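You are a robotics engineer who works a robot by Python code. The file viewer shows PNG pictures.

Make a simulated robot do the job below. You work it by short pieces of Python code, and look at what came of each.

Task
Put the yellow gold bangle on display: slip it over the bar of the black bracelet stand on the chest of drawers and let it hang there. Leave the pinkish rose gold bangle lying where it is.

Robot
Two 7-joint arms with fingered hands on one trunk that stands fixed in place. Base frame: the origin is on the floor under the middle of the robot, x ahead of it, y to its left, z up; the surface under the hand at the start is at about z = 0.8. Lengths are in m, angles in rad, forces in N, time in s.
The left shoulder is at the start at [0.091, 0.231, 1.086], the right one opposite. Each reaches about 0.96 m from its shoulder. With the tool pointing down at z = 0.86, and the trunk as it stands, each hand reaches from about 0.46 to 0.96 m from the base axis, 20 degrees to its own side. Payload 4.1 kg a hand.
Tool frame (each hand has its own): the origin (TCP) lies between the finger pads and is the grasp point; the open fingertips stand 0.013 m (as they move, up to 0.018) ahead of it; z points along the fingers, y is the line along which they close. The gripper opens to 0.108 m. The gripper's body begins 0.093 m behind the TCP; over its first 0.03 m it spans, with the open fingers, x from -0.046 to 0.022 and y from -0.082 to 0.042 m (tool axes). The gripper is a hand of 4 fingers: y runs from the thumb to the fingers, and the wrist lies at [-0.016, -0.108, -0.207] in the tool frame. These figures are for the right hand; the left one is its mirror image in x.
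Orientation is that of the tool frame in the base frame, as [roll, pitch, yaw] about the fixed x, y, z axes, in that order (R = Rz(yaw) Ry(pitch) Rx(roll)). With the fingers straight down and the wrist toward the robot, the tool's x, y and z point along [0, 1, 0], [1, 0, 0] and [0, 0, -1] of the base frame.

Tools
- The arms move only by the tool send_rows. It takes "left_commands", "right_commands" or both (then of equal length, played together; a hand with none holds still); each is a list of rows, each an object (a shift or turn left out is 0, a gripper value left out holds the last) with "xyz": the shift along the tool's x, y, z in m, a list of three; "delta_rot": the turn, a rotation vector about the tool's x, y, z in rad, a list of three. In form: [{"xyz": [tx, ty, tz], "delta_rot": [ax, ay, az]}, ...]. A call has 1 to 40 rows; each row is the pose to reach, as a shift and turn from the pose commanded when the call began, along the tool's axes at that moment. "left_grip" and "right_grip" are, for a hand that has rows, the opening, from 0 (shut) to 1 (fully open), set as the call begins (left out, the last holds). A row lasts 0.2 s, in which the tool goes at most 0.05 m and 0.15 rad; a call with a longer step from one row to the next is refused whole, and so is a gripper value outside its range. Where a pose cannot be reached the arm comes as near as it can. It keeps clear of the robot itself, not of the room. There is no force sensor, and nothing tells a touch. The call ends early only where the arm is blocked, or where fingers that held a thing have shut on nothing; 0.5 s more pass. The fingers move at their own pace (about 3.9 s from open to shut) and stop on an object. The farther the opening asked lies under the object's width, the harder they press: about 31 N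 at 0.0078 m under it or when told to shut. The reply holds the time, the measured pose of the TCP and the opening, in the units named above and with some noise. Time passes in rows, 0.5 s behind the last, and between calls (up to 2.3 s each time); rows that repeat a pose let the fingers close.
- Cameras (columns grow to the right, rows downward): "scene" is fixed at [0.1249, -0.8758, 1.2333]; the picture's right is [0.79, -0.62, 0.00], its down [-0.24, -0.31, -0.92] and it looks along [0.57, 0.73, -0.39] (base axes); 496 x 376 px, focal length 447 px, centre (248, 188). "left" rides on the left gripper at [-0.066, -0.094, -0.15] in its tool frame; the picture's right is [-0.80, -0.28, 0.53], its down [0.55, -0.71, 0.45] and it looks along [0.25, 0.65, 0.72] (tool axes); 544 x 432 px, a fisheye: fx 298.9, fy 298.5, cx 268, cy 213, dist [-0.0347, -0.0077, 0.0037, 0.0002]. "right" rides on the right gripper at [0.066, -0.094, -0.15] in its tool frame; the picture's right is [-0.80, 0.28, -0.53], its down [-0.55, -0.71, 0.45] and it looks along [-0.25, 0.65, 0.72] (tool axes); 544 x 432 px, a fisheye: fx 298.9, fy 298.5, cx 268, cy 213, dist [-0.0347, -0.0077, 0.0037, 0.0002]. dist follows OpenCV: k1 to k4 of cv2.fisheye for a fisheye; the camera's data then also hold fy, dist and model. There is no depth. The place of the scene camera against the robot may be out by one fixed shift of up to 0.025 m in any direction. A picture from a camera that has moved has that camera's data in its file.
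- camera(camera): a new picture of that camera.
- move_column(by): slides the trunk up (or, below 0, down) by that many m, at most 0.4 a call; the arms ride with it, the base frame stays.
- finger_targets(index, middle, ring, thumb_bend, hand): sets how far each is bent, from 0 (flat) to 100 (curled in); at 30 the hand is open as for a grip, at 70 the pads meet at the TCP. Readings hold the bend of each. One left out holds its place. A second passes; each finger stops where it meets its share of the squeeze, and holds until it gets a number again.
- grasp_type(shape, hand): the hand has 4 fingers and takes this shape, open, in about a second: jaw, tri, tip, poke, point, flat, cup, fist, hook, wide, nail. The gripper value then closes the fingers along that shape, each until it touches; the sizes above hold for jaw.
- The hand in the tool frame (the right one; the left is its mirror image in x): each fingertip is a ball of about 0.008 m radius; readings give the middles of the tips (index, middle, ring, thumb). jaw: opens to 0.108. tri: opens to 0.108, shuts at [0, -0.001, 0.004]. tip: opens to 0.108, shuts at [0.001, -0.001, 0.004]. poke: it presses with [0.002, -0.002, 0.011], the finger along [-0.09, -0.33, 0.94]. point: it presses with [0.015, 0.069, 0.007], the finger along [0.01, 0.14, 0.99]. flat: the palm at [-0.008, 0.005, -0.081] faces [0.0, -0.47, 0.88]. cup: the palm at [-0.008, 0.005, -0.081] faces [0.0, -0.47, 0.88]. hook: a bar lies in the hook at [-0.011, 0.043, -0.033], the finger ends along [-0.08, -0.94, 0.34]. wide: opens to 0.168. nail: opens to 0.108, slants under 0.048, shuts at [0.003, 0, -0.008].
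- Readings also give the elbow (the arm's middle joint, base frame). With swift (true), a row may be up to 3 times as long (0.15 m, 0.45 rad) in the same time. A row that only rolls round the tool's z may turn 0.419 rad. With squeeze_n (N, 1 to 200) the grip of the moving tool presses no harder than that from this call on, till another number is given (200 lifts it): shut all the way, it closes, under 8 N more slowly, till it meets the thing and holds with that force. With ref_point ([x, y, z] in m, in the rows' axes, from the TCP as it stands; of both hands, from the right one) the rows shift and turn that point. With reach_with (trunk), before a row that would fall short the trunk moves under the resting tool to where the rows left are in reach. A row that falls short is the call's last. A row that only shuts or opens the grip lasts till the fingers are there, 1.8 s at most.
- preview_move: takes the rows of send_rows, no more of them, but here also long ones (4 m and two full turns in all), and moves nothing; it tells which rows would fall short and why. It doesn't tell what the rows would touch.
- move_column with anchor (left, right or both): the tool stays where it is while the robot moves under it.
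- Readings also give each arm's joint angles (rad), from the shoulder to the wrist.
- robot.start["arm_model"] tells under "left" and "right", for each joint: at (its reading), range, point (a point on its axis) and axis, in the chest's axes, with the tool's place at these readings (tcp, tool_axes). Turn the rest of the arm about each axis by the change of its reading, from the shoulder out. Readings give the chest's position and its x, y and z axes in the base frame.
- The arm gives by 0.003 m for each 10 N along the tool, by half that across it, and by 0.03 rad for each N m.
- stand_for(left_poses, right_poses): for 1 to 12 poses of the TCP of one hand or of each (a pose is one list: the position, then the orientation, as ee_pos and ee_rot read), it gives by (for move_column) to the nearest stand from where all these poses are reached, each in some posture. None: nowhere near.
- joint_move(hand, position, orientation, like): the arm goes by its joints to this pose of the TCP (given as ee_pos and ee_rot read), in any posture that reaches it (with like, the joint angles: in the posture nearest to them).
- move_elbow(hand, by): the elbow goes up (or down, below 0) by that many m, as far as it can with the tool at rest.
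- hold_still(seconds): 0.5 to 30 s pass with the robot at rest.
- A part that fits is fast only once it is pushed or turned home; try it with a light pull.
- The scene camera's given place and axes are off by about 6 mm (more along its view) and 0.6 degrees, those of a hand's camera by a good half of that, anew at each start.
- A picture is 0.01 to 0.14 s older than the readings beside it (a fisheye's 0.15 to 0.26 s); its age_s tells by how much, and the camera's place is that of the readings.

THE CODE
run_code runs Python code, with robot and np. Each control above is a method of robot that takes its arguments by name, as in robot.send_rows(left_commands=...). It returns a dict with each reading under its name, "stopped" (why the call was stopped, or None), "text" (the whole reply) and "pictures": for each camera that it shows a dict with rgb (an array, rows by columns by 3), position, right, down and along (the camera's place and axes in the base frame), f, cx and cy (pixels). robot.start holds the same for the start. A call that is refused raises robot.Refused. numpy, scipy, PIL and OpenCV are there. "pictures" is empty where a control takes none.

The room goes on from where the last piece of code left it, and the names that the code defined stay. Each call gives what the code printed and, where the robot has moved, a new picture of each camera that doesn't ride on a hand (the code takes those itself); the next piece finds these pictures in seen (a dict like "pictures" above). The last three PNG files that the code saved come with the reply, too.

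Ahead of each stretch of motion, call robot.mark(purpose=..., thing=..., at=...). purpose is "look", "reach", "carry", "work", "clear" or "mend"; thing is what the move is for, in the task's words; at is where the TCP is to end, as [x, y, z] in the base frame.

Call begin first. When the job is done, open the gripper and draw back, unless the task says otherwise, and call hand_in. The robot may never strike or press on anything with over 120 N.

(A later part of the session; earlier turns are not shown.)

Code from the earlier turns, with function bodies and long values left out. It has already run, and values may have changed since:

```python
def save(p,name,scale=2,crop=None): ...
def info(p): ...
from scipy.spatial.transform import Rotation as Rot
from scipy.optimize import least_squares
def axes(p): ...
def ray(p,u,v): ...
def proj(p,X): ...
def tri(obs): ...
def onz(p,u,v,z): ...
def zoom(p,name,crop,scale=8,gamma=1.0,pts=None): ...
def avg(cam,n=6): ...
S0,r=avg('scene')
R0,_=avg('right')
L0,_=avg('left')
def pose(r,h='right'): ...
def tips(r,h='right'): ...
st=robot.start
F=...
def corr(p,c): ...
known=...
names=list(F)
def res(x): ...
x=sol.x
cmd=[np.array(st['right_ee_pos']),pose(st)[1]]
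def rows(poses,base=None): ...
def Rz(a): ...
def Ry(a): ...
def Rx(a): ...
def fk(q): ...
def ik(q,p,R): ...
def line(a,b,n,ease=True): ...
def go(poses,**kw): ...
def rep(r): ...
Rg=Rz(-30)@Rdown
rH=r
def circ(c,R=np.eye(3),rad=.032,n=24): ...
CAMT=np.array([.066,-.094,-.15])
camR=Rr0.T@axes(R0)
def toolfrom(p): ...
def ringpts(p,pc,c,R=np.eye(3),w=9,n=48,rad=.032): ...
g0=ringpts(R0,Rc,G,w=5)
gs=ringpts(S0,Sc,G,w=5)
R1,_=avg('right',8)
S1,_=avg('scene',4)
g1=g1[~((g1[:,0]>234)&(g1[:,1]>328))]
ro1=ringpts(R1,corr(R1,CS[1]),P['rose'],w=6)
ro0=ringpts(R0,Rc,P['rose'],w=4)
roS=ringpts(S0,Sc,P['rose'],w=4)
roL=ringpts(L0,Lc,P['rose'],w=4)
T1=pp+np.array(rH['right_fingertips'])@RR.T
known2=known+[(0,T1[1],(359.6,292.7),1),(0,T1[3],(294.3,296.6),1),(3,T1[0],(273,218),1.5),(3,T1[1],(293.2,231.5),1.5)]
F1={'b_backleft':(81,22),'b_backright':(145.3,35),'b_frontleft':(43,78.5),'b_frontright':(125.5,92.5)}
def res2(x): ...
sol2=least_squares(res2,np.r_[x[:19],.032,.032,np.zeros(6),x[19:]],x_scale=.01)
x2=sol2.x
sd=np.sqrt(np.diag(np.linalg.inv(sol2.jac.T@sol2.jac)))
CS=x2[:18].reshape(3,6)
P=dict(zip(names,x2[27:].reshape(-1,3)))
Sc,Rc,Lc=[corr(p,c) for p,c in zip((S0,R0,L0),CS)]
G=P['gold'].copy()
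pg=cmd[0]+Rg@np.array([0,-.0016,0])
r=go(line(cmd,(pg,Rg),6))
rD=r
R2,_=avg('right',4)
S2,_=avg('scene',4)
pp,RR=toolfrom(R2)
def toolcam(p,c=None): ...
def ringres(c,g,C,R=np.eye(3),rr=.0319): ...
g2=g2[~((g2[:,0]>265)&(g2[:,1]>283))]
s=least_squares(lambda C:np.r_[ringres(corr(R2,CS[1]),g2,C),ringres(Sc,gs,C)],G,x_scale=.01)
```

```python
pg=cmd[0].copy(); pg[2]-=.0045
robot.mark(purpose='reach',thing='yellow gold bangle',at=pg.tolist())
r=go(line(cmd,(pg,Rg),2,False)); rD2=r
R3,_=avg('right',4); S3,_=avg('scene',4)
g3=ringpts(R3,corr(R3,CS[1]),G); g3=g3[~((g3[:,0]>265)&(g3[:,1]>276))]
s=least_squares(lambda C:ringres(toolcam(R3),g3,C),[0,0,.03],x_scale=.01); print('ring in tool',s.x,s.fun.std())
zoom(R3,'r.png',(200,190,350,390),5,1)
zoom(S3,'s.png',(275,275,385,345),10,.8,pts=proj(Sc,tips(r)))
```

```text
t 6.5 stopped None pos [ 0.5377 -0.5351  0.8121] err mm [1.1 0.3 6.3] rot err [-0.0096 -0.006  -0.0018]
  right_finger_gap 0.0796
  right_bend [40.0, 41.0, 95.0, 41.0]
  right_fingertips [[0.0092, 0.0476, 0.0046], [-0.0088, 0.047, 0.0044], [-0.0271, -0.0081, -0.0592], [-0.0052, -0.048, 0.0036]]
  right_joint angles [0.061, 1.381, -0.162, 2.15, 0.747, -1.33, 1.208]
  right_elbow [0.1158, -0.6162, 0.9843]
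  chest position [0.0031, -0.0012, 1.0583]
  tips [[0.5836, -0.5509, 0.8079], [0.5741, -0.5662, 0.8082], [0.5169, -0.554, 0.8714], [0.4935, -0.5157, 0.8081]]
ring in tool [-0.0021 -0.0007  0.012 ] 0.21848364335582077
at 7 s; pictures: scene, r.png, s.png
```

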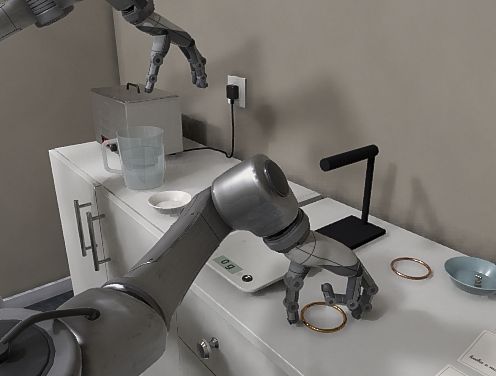

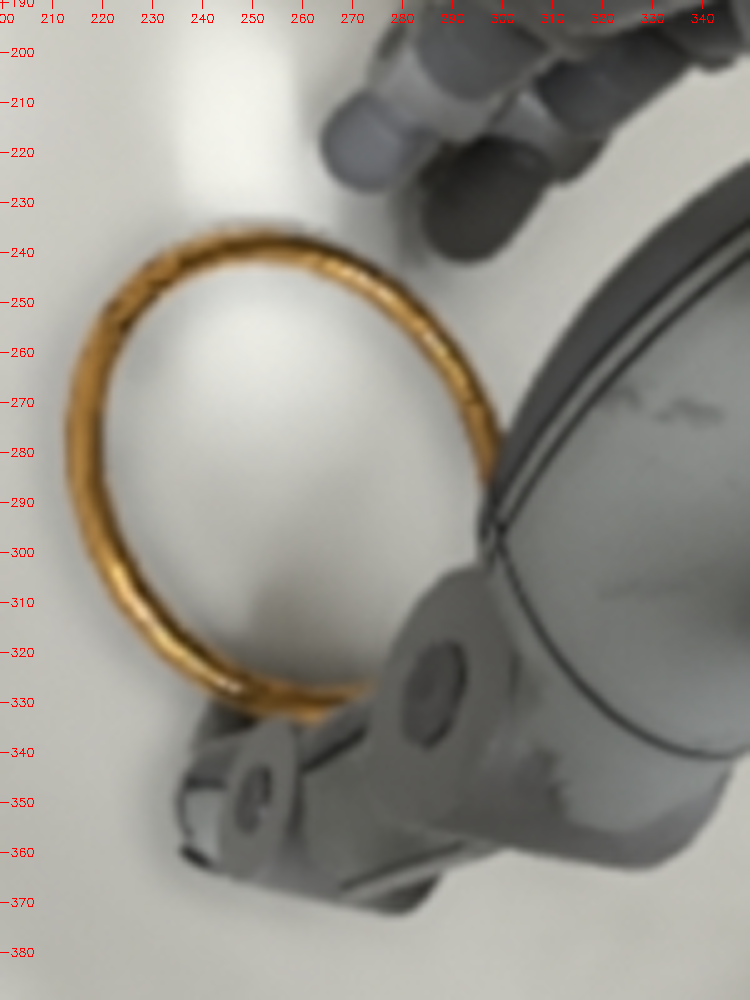

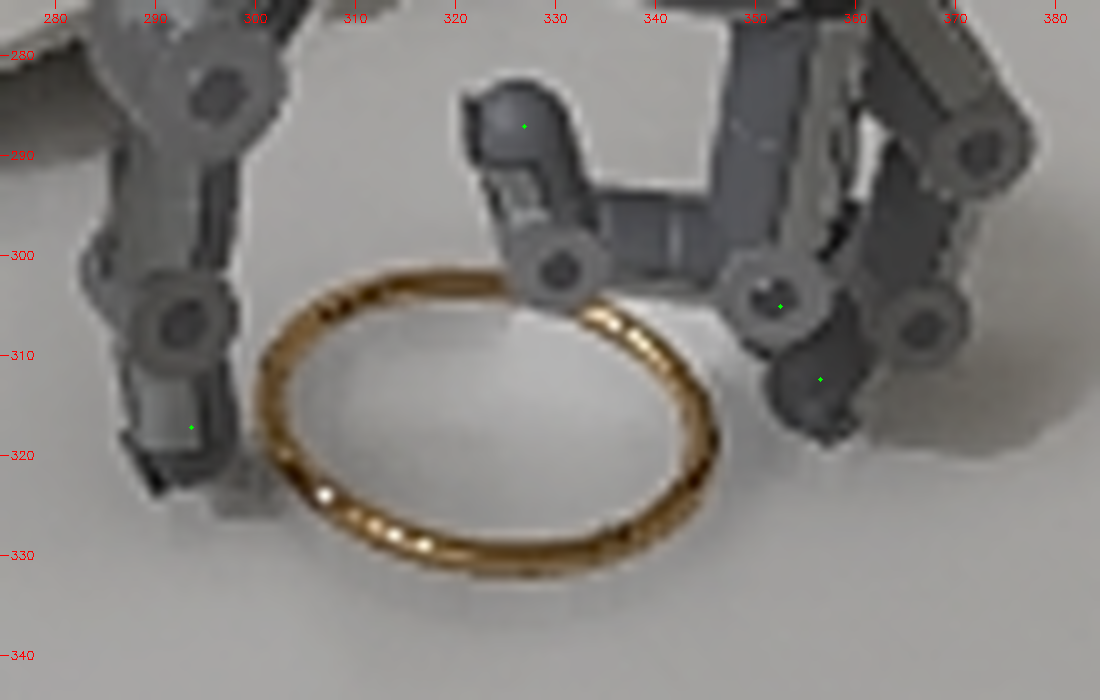

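```python
pg=cmd[0].copy(); pg[2]+=.0012
robot.mark(purpose='reach',thing='yellow gold bangle',at=pg.tolist())
r=go([(pg,Rg)]*5,right_grip=0.0,squeeze_n=8); rC=r
R4,_=avg('right',4); S4,_=avg('scene',4)
def ringtool(p,C0=(-.002,0,.012),w=9):
    c=toolcam(p); g=ringpts(p,c,np.array(C0),w=w); g=g[~((g[:,0]>262)&(g[:,1]>274))&(g[:,2]>4)&(g[:,2]<9)]
    f=lambda v:ringres(c,g,v[:3],Rot.from_rotvec([v[3],v[4],0]).as_matrix())
    s=least_squares(f,[*C0,0,0],x_scale=.01,loss='soft_l1',f_scale=.5); print('ring in tool',s.x,len(g),s.fun.std()); return s.x
ringtool(R3); ringtool(R4)
zoom(R4,'r.png',(200,190,350,390),5,1)
zoom(S4,'s.png',(275,275,385,345),10,.8,pts=proj(Sc,tips(r)))
```

```text
t 8.0 stopped None pos [ 0.5372 -0.534   0.8136] err mm [0.6 1.4 6.6] rot err [-0.0076 -0.004  -0.0038]
  right_finger_gap 0.0614
  right_bend [48.0, 49.0, 95.0, 46.0]
  right_fingertips [[0.0085, 0.0376, 0.0048], [-0.0088, 0.0365, 0.0038], [-0.0271, -0.0081, -0.0592], [-0.0041, -0.0405, 0.0026]]
  right_joint angles [0.061, 1.384, -0.161, 2.152, 0.752, -1.332, 1.208]
  right_elbow [0.1158, -0.6162, 0.9843]
  chest position [0.0036, -0.0015, 1.0581]
  tips [[0.5741, -0.5453, 0.8091], [0.5645, -0.5598, 0.8101], [0.5164, -0.5531, 0.8728], [0.5, -0.5175, 0.8107]]
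ring in tool [-0.0018 -0.0011  0.011   0.0114 -0.0023] 33 0.2361471684516863
ring in tool [-0.0022 -0.0012  0.0123  0.0146 -0.0098] 31 0.24473743329545142
at 8 s; pictures: scene, r.png, s.png
```

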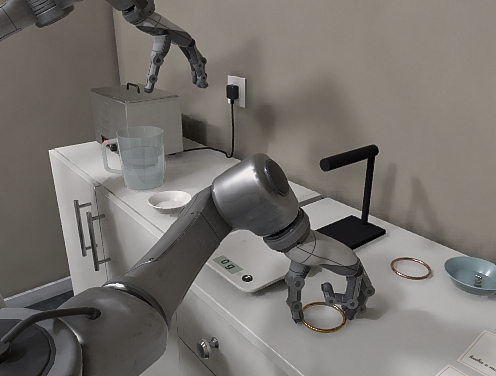

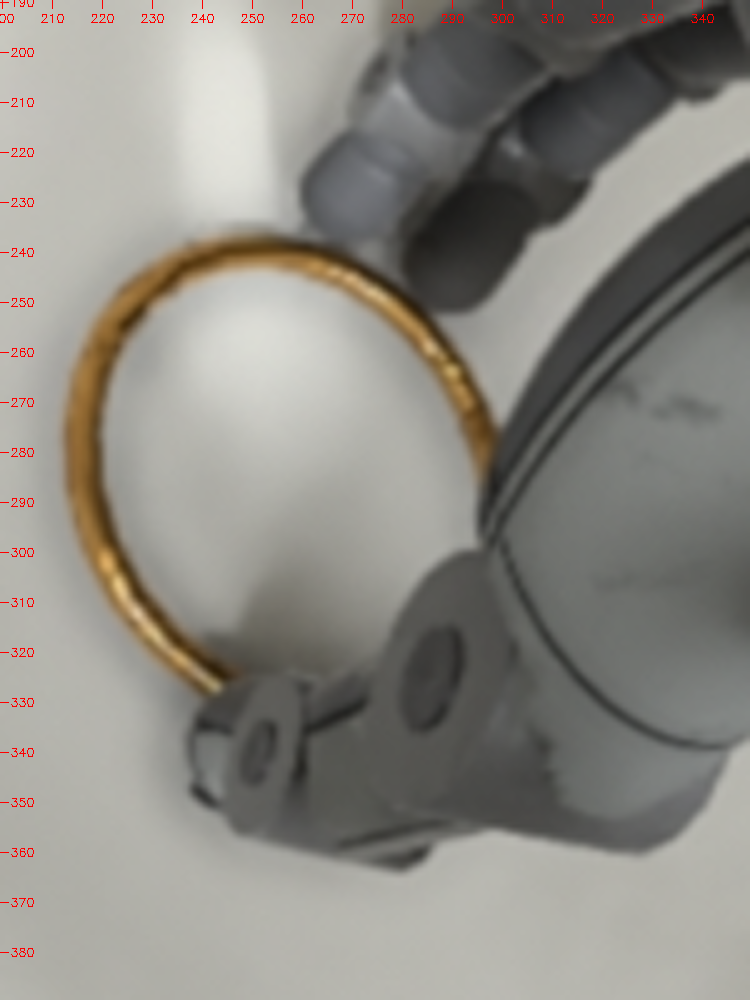

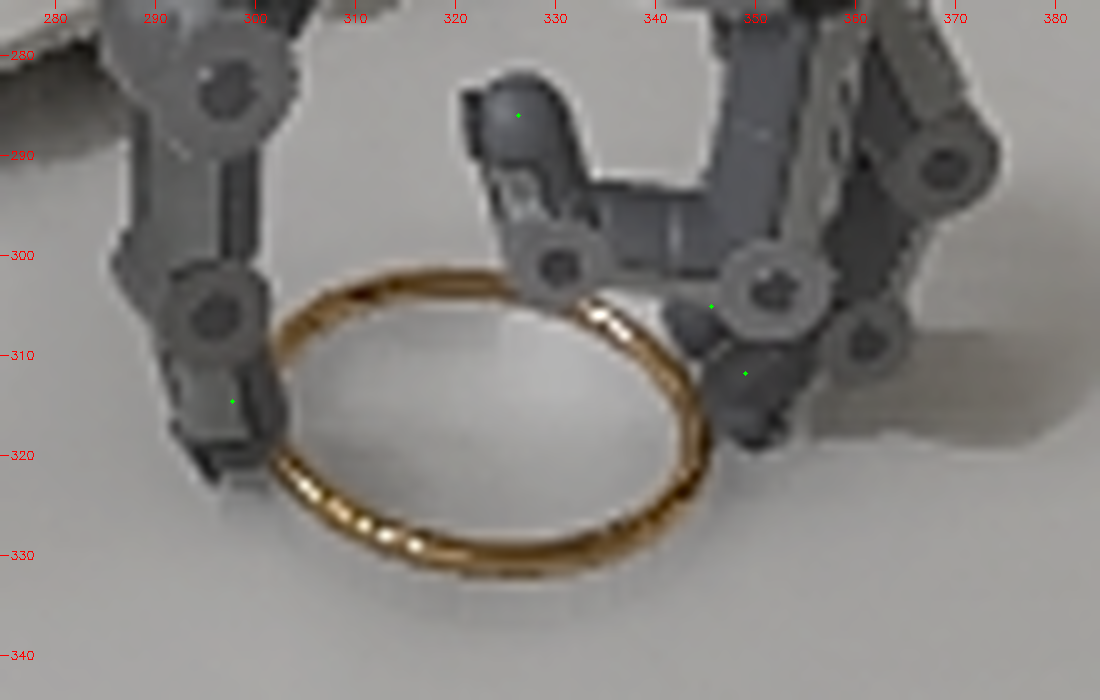

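```python
pl=cmd[0].copy(); pl[2]=.828
robot.mark(purpose='carry',thing='yellow gold bangle',at=pl.tolist())
r=go(line(cmd,(pl,Rg),4,False)); rL=r
R5,_=avg('right',4); S5,_=avg('scene',4)
try: ringtool(R5,w=12)
except Exception as e: print(e)
zoom(R5,'r.png',(200,190,350,390),5,1)
zoom(S5,'s.png',(275,265,385,345),10,.8,pts=proj(Sc,tips(r)))
```

```text
t 9.3 stopped None pos [ 0.537  -0.5344  0.8311] err mm [0.4 1.  3.1] rot err [ 0.0016 -0.004  -0.0028]
  right_finger_gap 0.036
  right_bend [57.0, 57.0, 95.0, 56.0]
  right_fingertips [[0.0088, 0.0253, 0.004], [-0.0089, 0.0249, 0.0042], [-0.0269, -0.0084, -0.0596], [-0.0018, -0.0263, 0.0035]]
  right_joint angles [0.073, 1.412, -0.131, 2.164, 0.805, -1.356, 1.203]
  right_elbow [0.1149, -0.6157, 0.9988]
  chest position [0.0026, -0.0026, 1.0577]
  tips [[0.5633, -0.5394, 0.827], [0.5542, -0.5545, 0.8269], [0.5165, -0.5534, 0.8908], [0.5133, -0.5229, 0.8276]]
ring in tool [-0.0014 -0.0046  0.0298  0.0189  0.0229] 8 0.06331342144926139
at 10 s; pictures: scene, r.png, s.png
```

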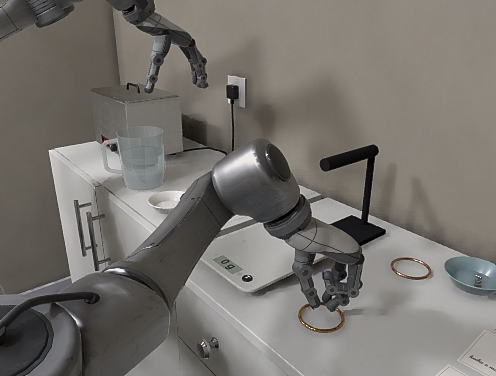

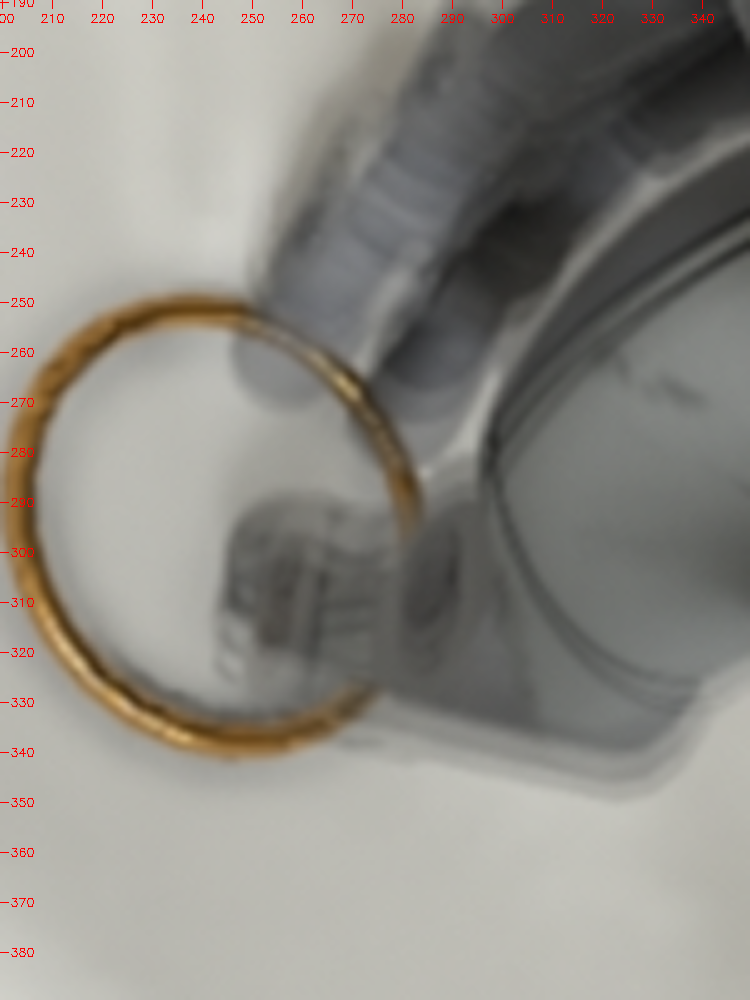

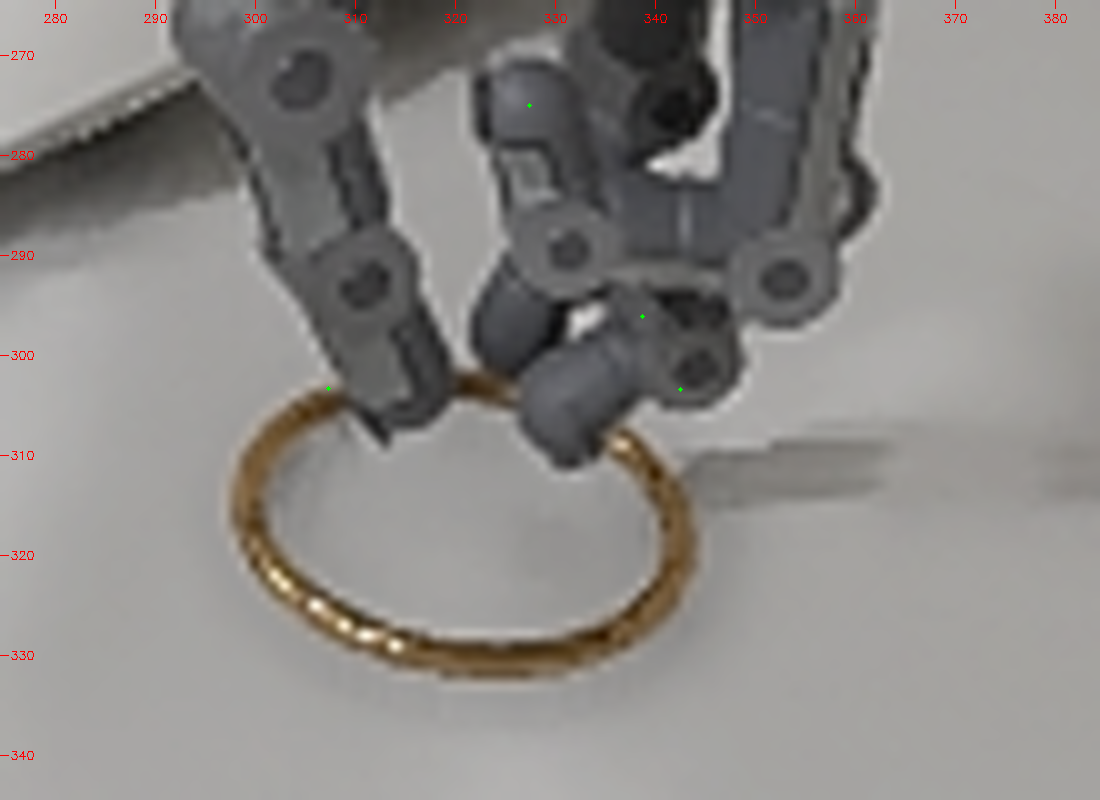

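```python
robot.mark(purpose='mend',thing='yellow gold bangle',at=[float(G[0]),float(G[1]),.815])
r=robot.grasp_type(shape='nail',hand='right'); rep(r); rN0=r
S6,_=avg('scene',1)
pn=cmd[0]+Rg@np.array([-.003,-.003,0]); pn[2]=.820
r=go(line(cmd,(pn,Rg),5),right_grip=0.66,squeeze_n=8); rN=r
R7,_=avg('right',4); S7,_=avg('scene',4)
zoom(S6,'s0.png',(265,245,395,345),8,.7,pts=proj(Sc,tips(rN0)))
zoom(R7,'r.png',(190,190,350,390),5,1,pts=proj(toolcam(R7),np.array(r['right_fingertips'])))
zoom(S7,'s.png',(265,245,395,345),8,.7,pts=proj(Sc,tips(r)))
```

```text
t 11.3 stopped None pos [ 0.537  -0.5343  0.8309] err mm [0.4 1.1 2.9] rot err [ 0.0016 -0.004  -0.0028]
  right_finger_gap 0.1036
  right_bend [31.0, 91.0, 95.0, 32.0]
  right_fingertips [[0.0011, 0.0597, 0.0038], [-0.0107, -0.0059, -0.0474], [-0.0269, -0.0084, -0.0596], [-0.0075, -0.0571, 0.0025]]
  right_joint angles [0.073, 1.412, -0.131, 2.164, 0.805, -1.354, 1.203]
  right_elbow [0.1149, -0.6157, 0.9988]
  chest position [0.0026, -0.0026, 1.0577]
  tips [[0.5893, -0.5631, 0.827], [0.5267, -0.5405, 0.8784], [0.5165, -0.5533, 0.8906], [0.4837, -0.5124, 0.8285]]
t 13.2 stopped None pos [ 0.5315 -0.536   0.8228] err mm [-1.   0.5  2.8] rot err [ 0.0016 -0.004  -0.0028]
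  right_finger_gap 0.0718
  right_bend [44.0, 93.0, 95.0, 43.0]
  right_fingertips [[0.0002, 0.0426, 0.0034], [-0.0082, -0.004, -0.0511], [-0.0271, -0.0079, -0.0589], [-0.0047, -0.0428, 0.0026]]
  right_joint angles [0.044, 1.405, -0.124, 2.169, 0.785, -1.34, 1.206]
  right_elbow [0.1111, -0.6152, 0.9922]
  chest position [0.0026, -0.0026, 1.0577]
  tips [[0.5685, -0.557, 0.8193], [0.5241, -0.541, 0.8739], [0.5114, -0.5554, 0.8818], [0.492, -0.5188, 0.8203]]
at 13 s; pictures: scene, s0.png, r.png, s.png
```

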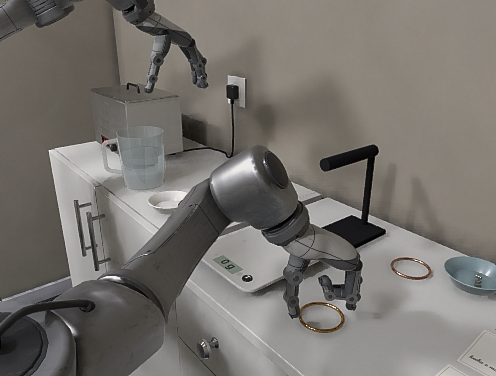

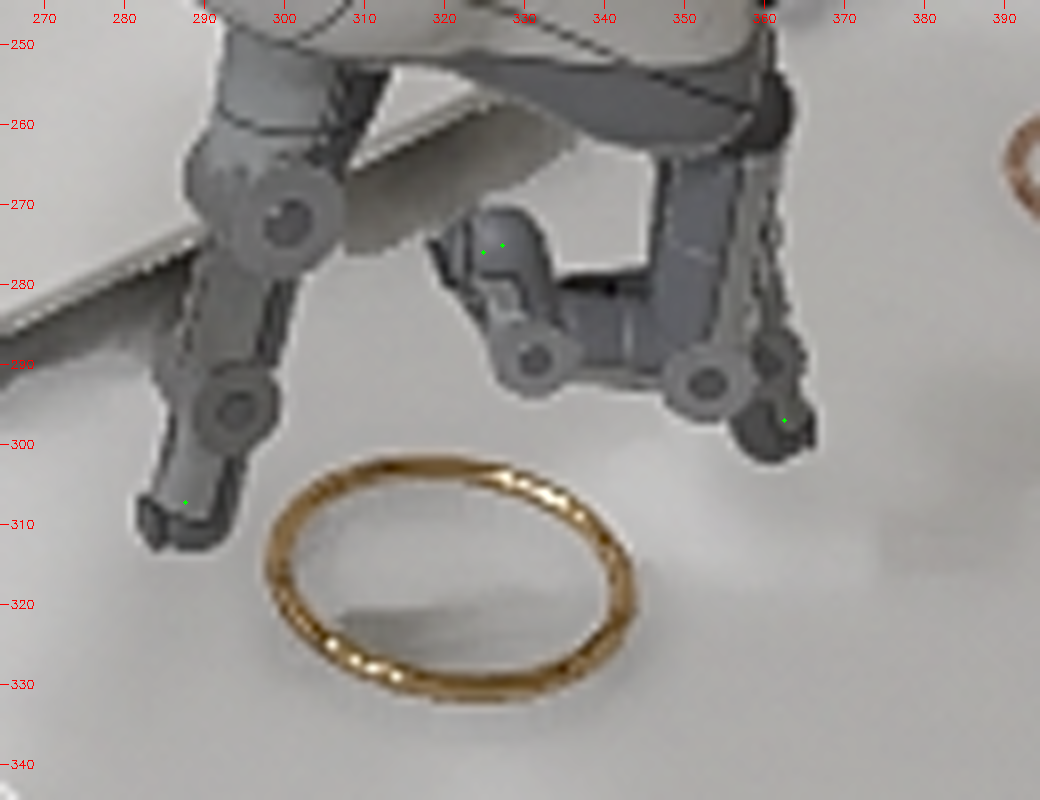

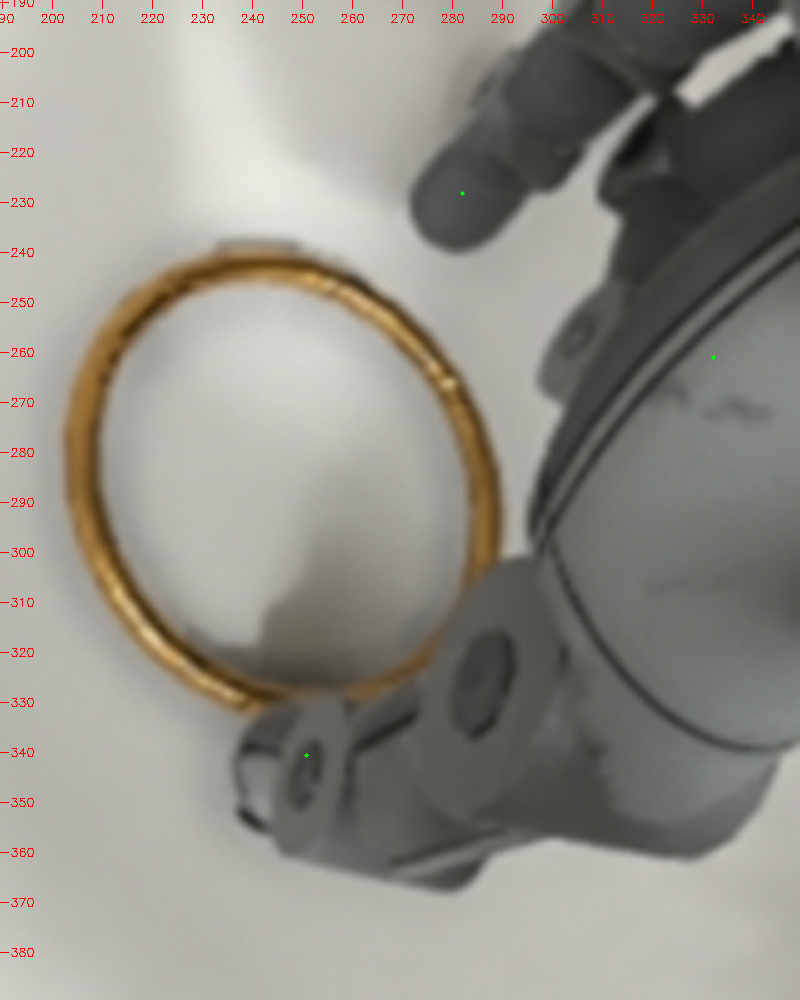

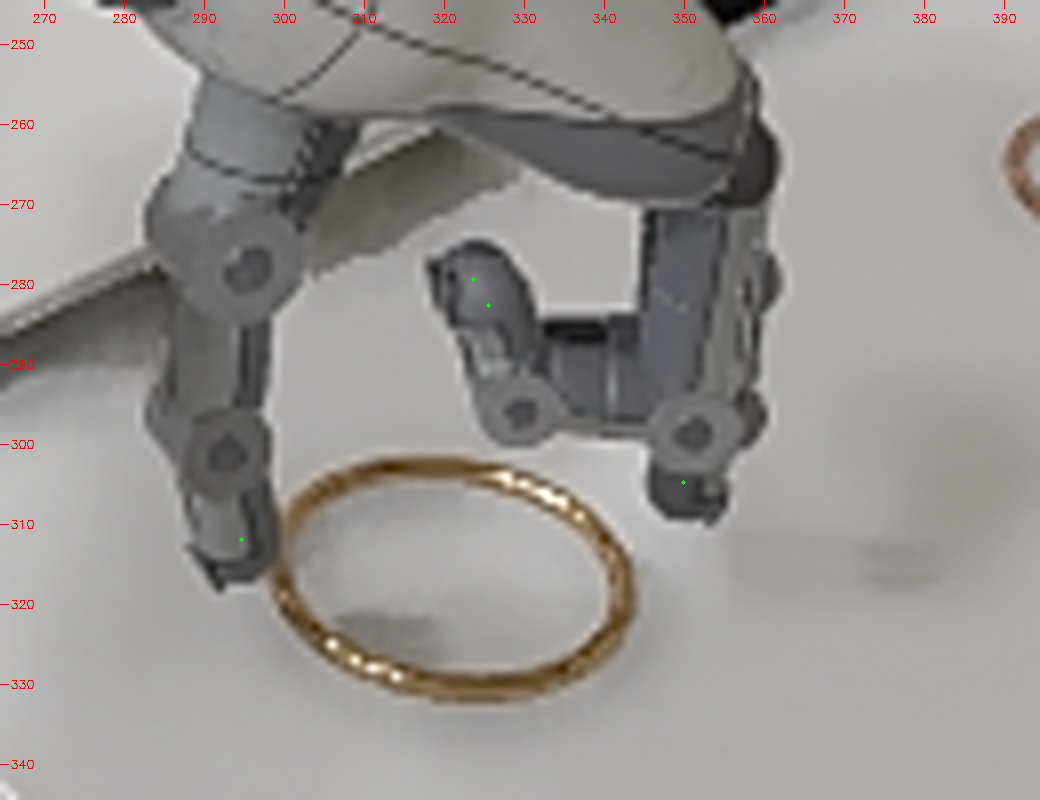

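```python
v=ringtool(R7,C0=(.001,0,.021),w=10)
p_,R_=pose(rN); Gt=p_+R_@v[:3]; print('ring by hand cam',Gt)
gs7=ringpts(S7,Sc,Gt,w=5); gs7=gs7[gs7[:,0]>303]
s=least_squares(lambda C:ringres(Sc,gs7,np.r_[C,G[2]]),G[:2],x_scale=.01); print('by scene',s.x, 'was',G)
G2=np.r_[(Gt[:2]+s.x)/2,G[2]]
band=G2+R_[:,1]*.0319
off=p_-cmd[0]
pn=band-R_[:,0]*.003-off; pn[2]=.817
robot.mark(purpose='mend',thing='yellow gold bangle',at=[float(pn[0]),float(pn[1]),.801])
r=go(line(cmd,(pn,Rg),9),right_grip=0.16); rN2=r
R8,_=avg('right',3);R8,_=avg('right',3); S8,_=avg('scene',4)
zoom(R8,'r.png',(170,220,350,400),5,1,pts=proj(toolcam(R8),np.array(r['right_fingertips'])))
zoom(S8,'s.png',(275,235,395,345),8,.7,pts=proj(Sc,tips(r)))
```

```text
ring in tool [ 0.0011 -0.0015  0.0216  0.0123 -0.0006] 32 0.16985133881358486
ring by hand cam [ 0.5306 -0.5344  0.8012]
by scene [ 0.5332 -0.5329] was [ 0.5356 -0.5349  0.8011]
t 15.3 stopped None pos [ 0.5581 -0.5507  0.8203] err mm [-0.9  1.9  3.3] rot err [ 0.0016 -0.004  -0.0028]
  right_finger_gap 0.0181
  right_bend [71.0, 93.0, 95.0, 30.0]
  right_fingertips [[0.0022, 0.0162, -0.0079], [-0.0082, -0.004, -0.0511], [-0.027, -0.0079, -0.0594], [0.0008, -0.0171, -0.0093]]
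  right_joint angles [0.143, 1.377, -0.19, 2.063, 0.796, -1.321, 1.143]
  right_elbow [0.1291, -0.6124, 0.9877]
  chest position [0.0027, -0.0026, 1.0577]
  tips [[0.5733, -0.5568, 0.8282], [0.5507, -0.5557, 0.8714], [0.538, -0.57, 0.8798], [0.5437, -0.5415, 0.8296]]
at 15 s; pictures: scene, r.png, s.png
```

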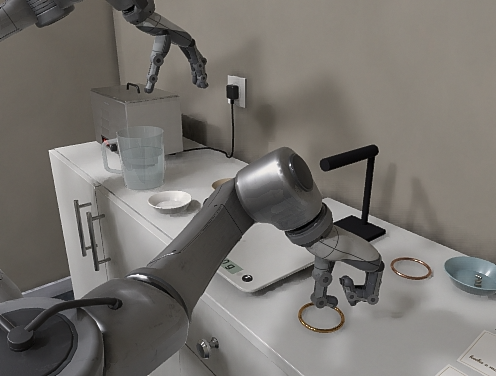

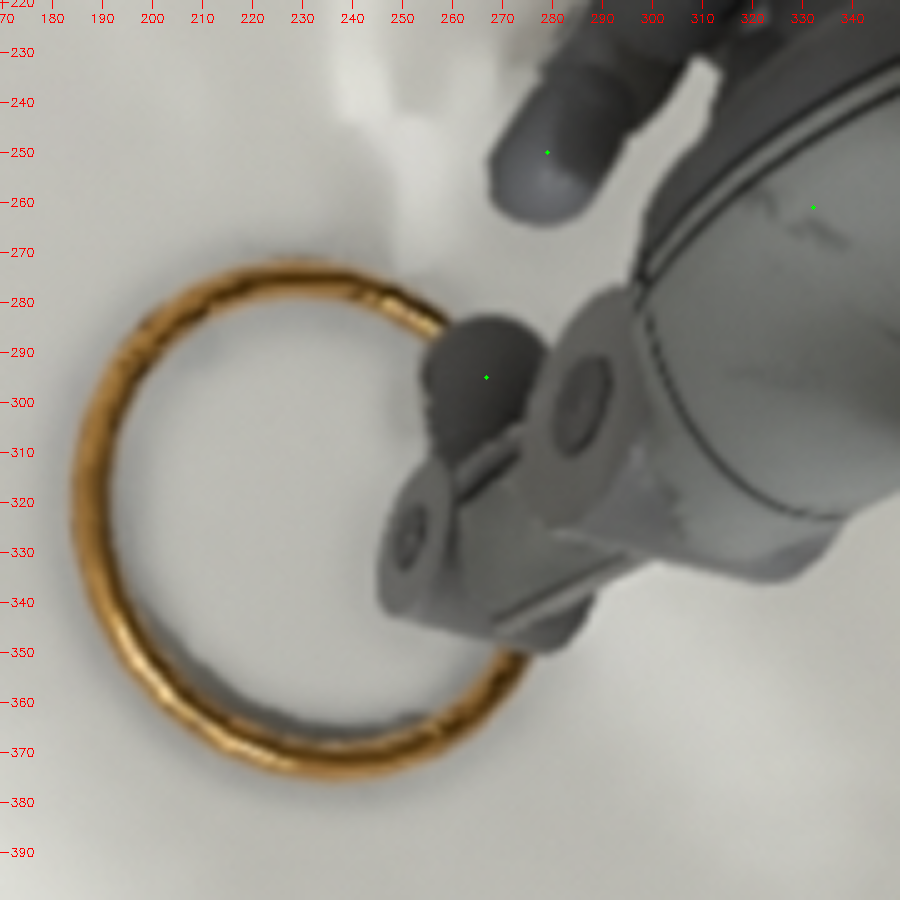

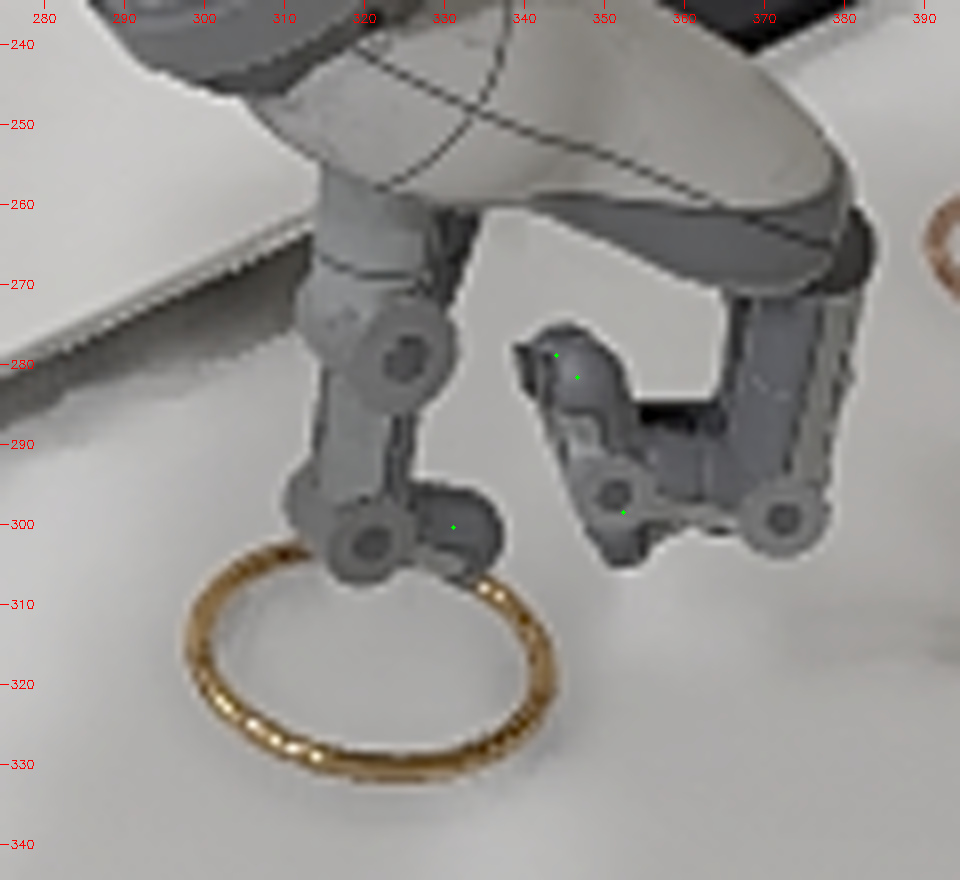

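```python
c=toolcam(R8); g8=ringpts(R8,c,np.array([.002,-.032,.019])); g8=g8[(g8[:,2]>4.5)&(g8[:,2]<9)&~((g8[:,0]>252)&(g8[:,1]<355))]
s=least_squares(lambda C:ringres(c,g8,C),[0,-.03,.02],x_scale=.01); print('ring in tool',s.x,s.fun.std())
d=np.array([s.x[0]-.002,s.x[1]+.0319+.0005,0]); d=np.clip(d,-.003,.003); print(d)
Rg2=Rg@Rx(-2)
pn=cmd[0]+Rg@d*.7; pn[2]=.7948
robot.mark(purpose='mend',thing='yellow gold bangle',at=[float(pn[0]),float(pn[1]),.7995])
r=go(line(cmd,(pn,Rg2),5)); rN3=r
R9,_=avg('right',4); S9,_=avg('scene',4)
zoom(R9,'r.png',(170,220,350,400),5,1,pts=proj(toolcam(R9),np.array(r['right_fingertips'])))
zoom(S9,'s.png',(280,270,385,345),10,.7,pts=proj(Sc,tips(r)))
g9=ringpts(R9,c,np.array([.002,-.032,0])); g9=g9[(g9[:,2]>4.5)&(g9[:,2]<10)&~((g9[:,0]>252)&(g9[:,1]<355))]
s=least_squares(lambda C:ringres(c,g9,C),[0,-.03,0],x_scale=.01); print('ring in tool',s.x,s.fun.std())
```

```text
ring in tool [ 0.0017 -0.0316  0.0183] 0.14153464277436428
[-0.0003  0.0008  0.    ]
t 16.7 stopped None pos [ 0.5588 -0.5519  0.8007] err mm [-0.7  1.2  5.9] rot err [-0.0037 -0.0009 -0.0038]
  right_finger_gap 0.018
  right_bend [71.0, 93.0, 95.0, 30.0]
  right_fingertips [[0.0022, 0.0162, -0.0079], [-0.0082, -0.004, -0.0511], [-0.027, -0.0079, -0.0594], [0.0008, -0.0171, -0.0093]]
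  right_joint angles [0.101, 1.34, -0.204, 2.065, 0.7, -1.281, 1.164]
  right_elbow [0.1206, -0.6065, 0.9667]
  chest position [0.003, -0.002, 1.0572]
  tips [[0.5737, -0.5579, 0.8092], [0.5496, -0.556, 0.8516], [0.5366, -0.5702, 0.8598], [0.5441, -0.5425, 0.8093]]
ring in tool [ 0.0033 -0.032  -0.0029] 0.3157513635245156
at 17 s; pictures: scene, r.png, s.png
```

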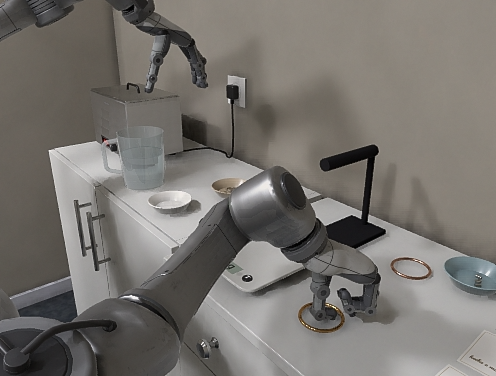

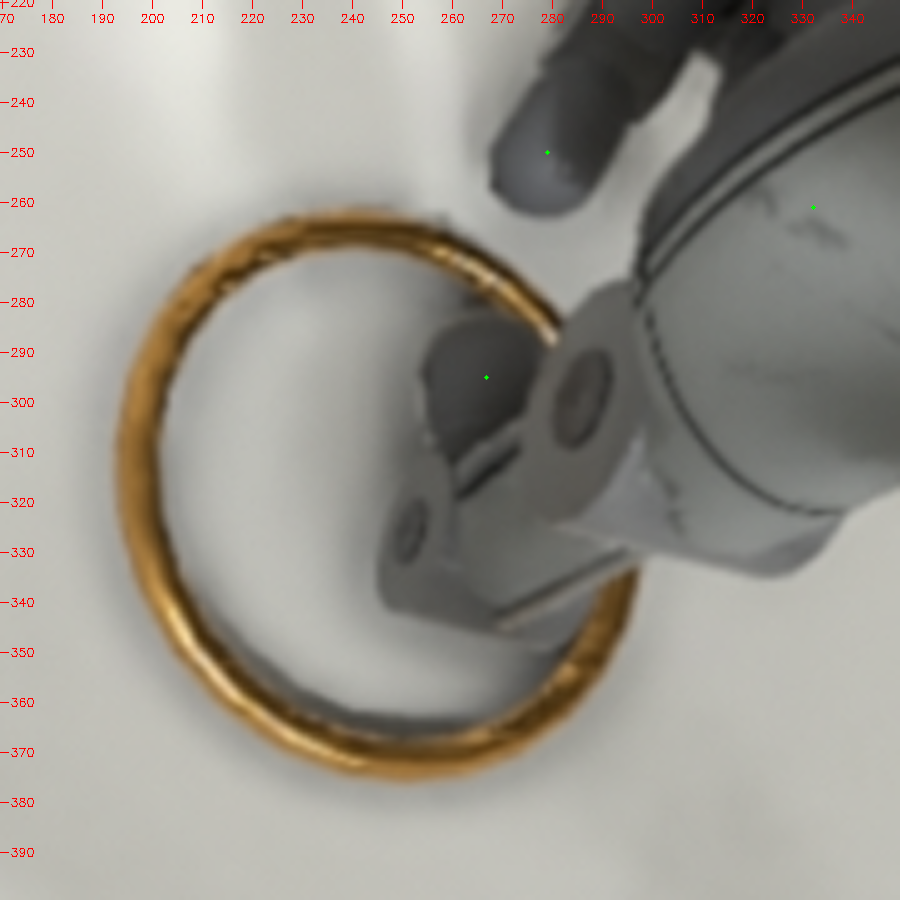

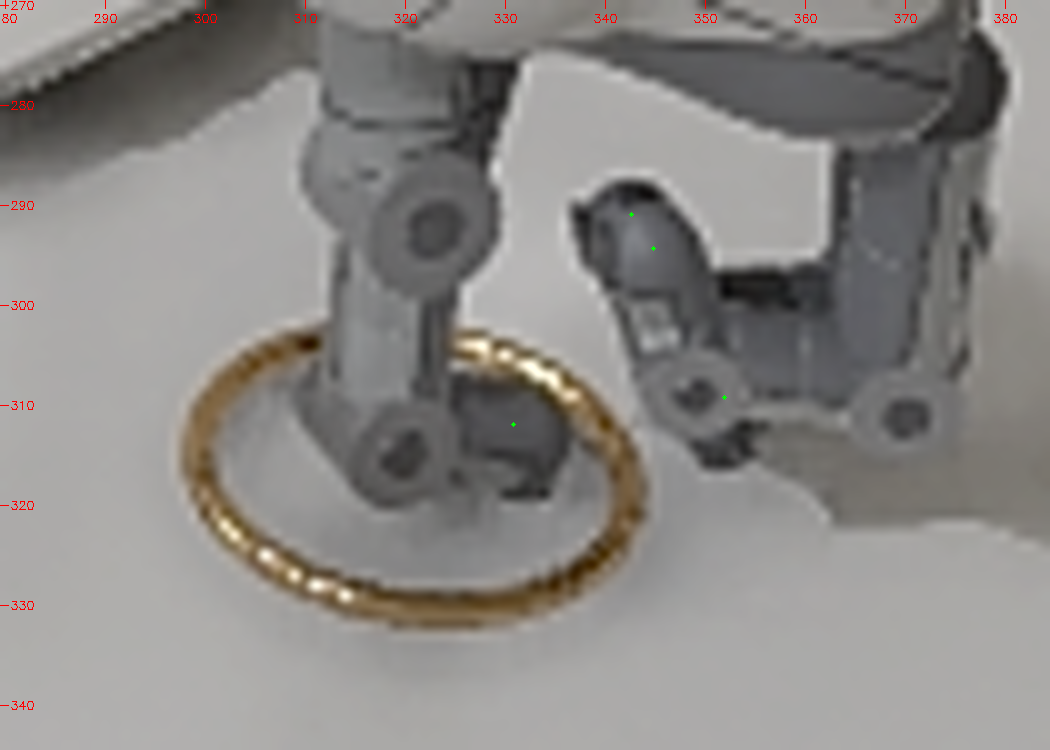

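```python
robot.mark(purpose='mend',thing='yellow gold bangle',at=[float(pn[0]),float(pn[1]),.8])
r=go([(cmd[0],cmd[1])],right_grip=0.0,squeeze_n=5); rN4=r
R10,_=avg('right',3); R10,_=avg('right',2); S10,_=avg('scene',3)
zoom(R10,'r.png',(170,220,350,400),5,.8,pts=proj(toolcam(R10),np.array(r['right_fingertips'])))
zoom(S10,'s.png',(280,270,385,345),10,.7,pts=proj(Sc,tips(r)))
```

```text
t 18.4 stopped None pos [ 0.5595 -0.5516  0.7996] err mm [0.  1.5 4.8] rot err [-0.0047 -0.0009 -0.0018]
  right_finger_gap 0.0005
  right_bend [74.0, 96.0, 98.0, 29.0]
  right_fingertips [[0.0042, 0.0079, -0.0077], [-0.0091, -0.004, -0.0571], [-0.027, -0.0067, -0.0644], [0.0022, -0.0068, -0.0096]]
  right_joint angles [0.101, 1.34, -0.204, 2.063, 0.696, -1.279, 1.166]
  right_elbow [0.1206, -0.6065, 0.9667]
  chest position [0.0032, -0.0019, 1.0571]
  tips [[0.5682, -0.5517, 0.8076], [0.5496, -0.5563, 0.8565], [0.5381, -0.5703, 0.8637], [0.5544, -0.5461, 0.8089]]
at 18 s; pictures: scene, r.png, s.png
```

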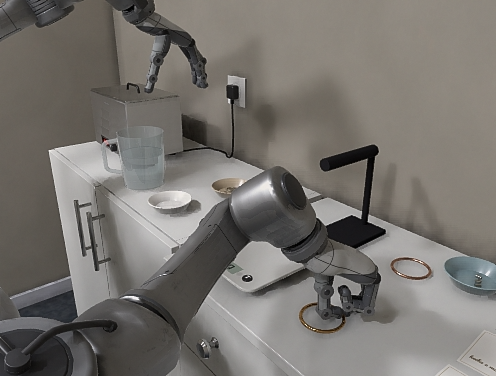

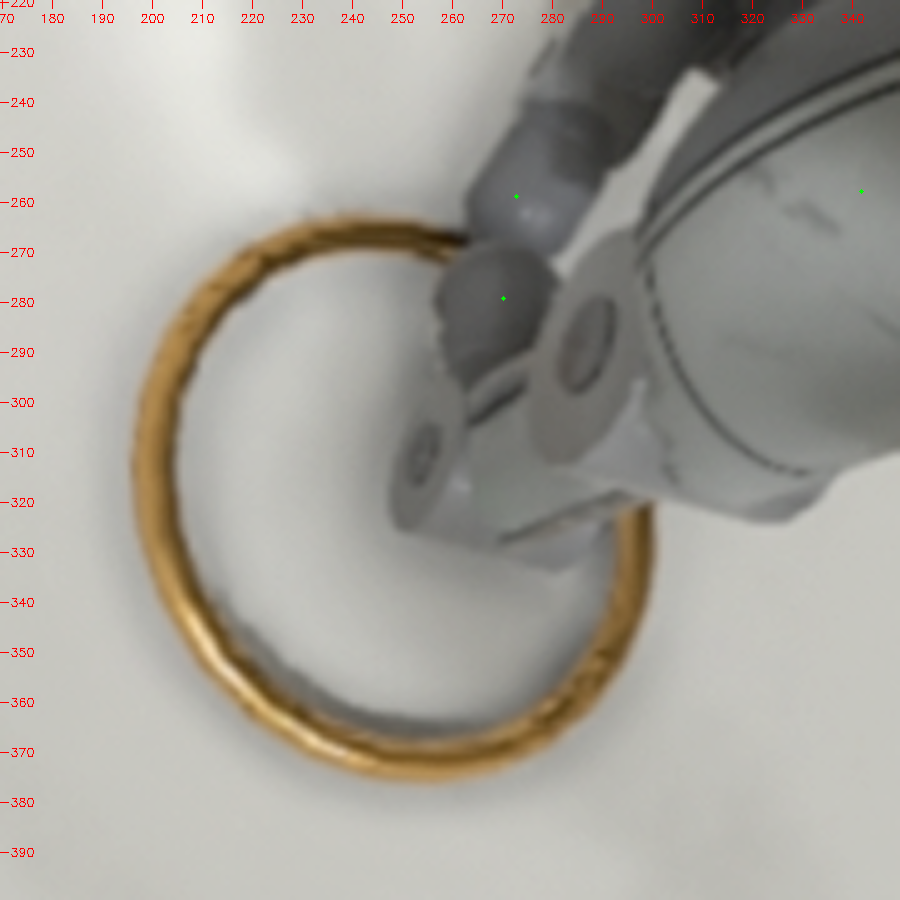

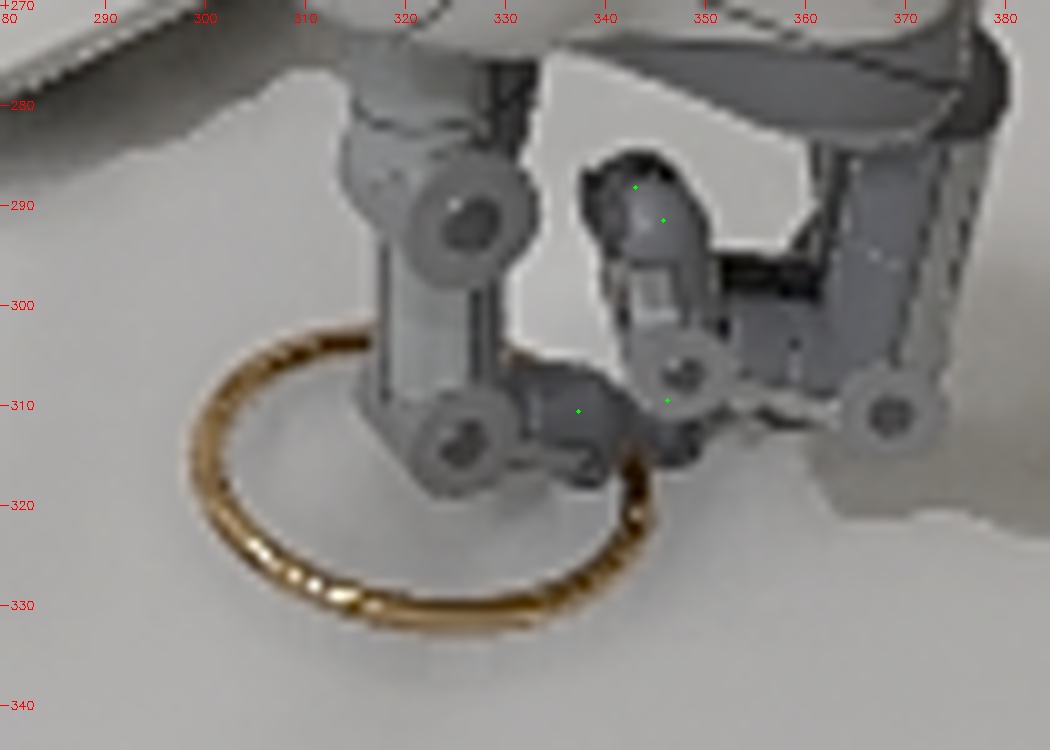

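```python
pl=cmd[0].copy(); pl[2]+=.018
robot.mark(purpose='carry',thing='yellow gold bangle',at=pl.tolist())
r=go(line(cmd,(pl,cmd[1]),3,False)); rN5=r
R11,_=avg('right',3); R11,_=avg('right',2); S11,_=avg('scene',3)
zoom(R11,'r.png',(170,220,350,400),5,.8,pts=proj(toolcam(R11),np.array(r['right_fingertips'])))
zoom(S11,'s.png',(280,270,385,345),10,.7,pts=proj(Sc,tips(r)))
```

```text
t 19.5 stopped None pos [ 0.5584 -0.5502  0.8148] err mm [-1.1  2.9  2. ] rot err [-0.0037 -0.0028 -0.0049]
  right_finger_gap 0.0
  right_bend [74.0, 100.0, 100.0, 30.0]
  right_fingertips [[0.0039, 0.0066, -0.0071], [-0.0091, -0.003, -0.0615], [-0.0269, -0.006, -0.0693], [0.0022, -0.0068, -0.0096]]
  right_joint angles [0.113, 1.361, -0.187, 2.079, 0.731, -1.304, 1.164]
  right_elbow [0.1231, -0.6093, 0.9726]
  chest position [0.0034, -0.002, 1.058]
  tips [[0.5658, -0.5499, 0.8221], [0.5493, -0.5553, 0.8762], [0.5376, -0.5691, 0.8839], [0.5533, -0.5447, 0.8241]]
at 20 s; pictures: scene, r.png, s.png
```

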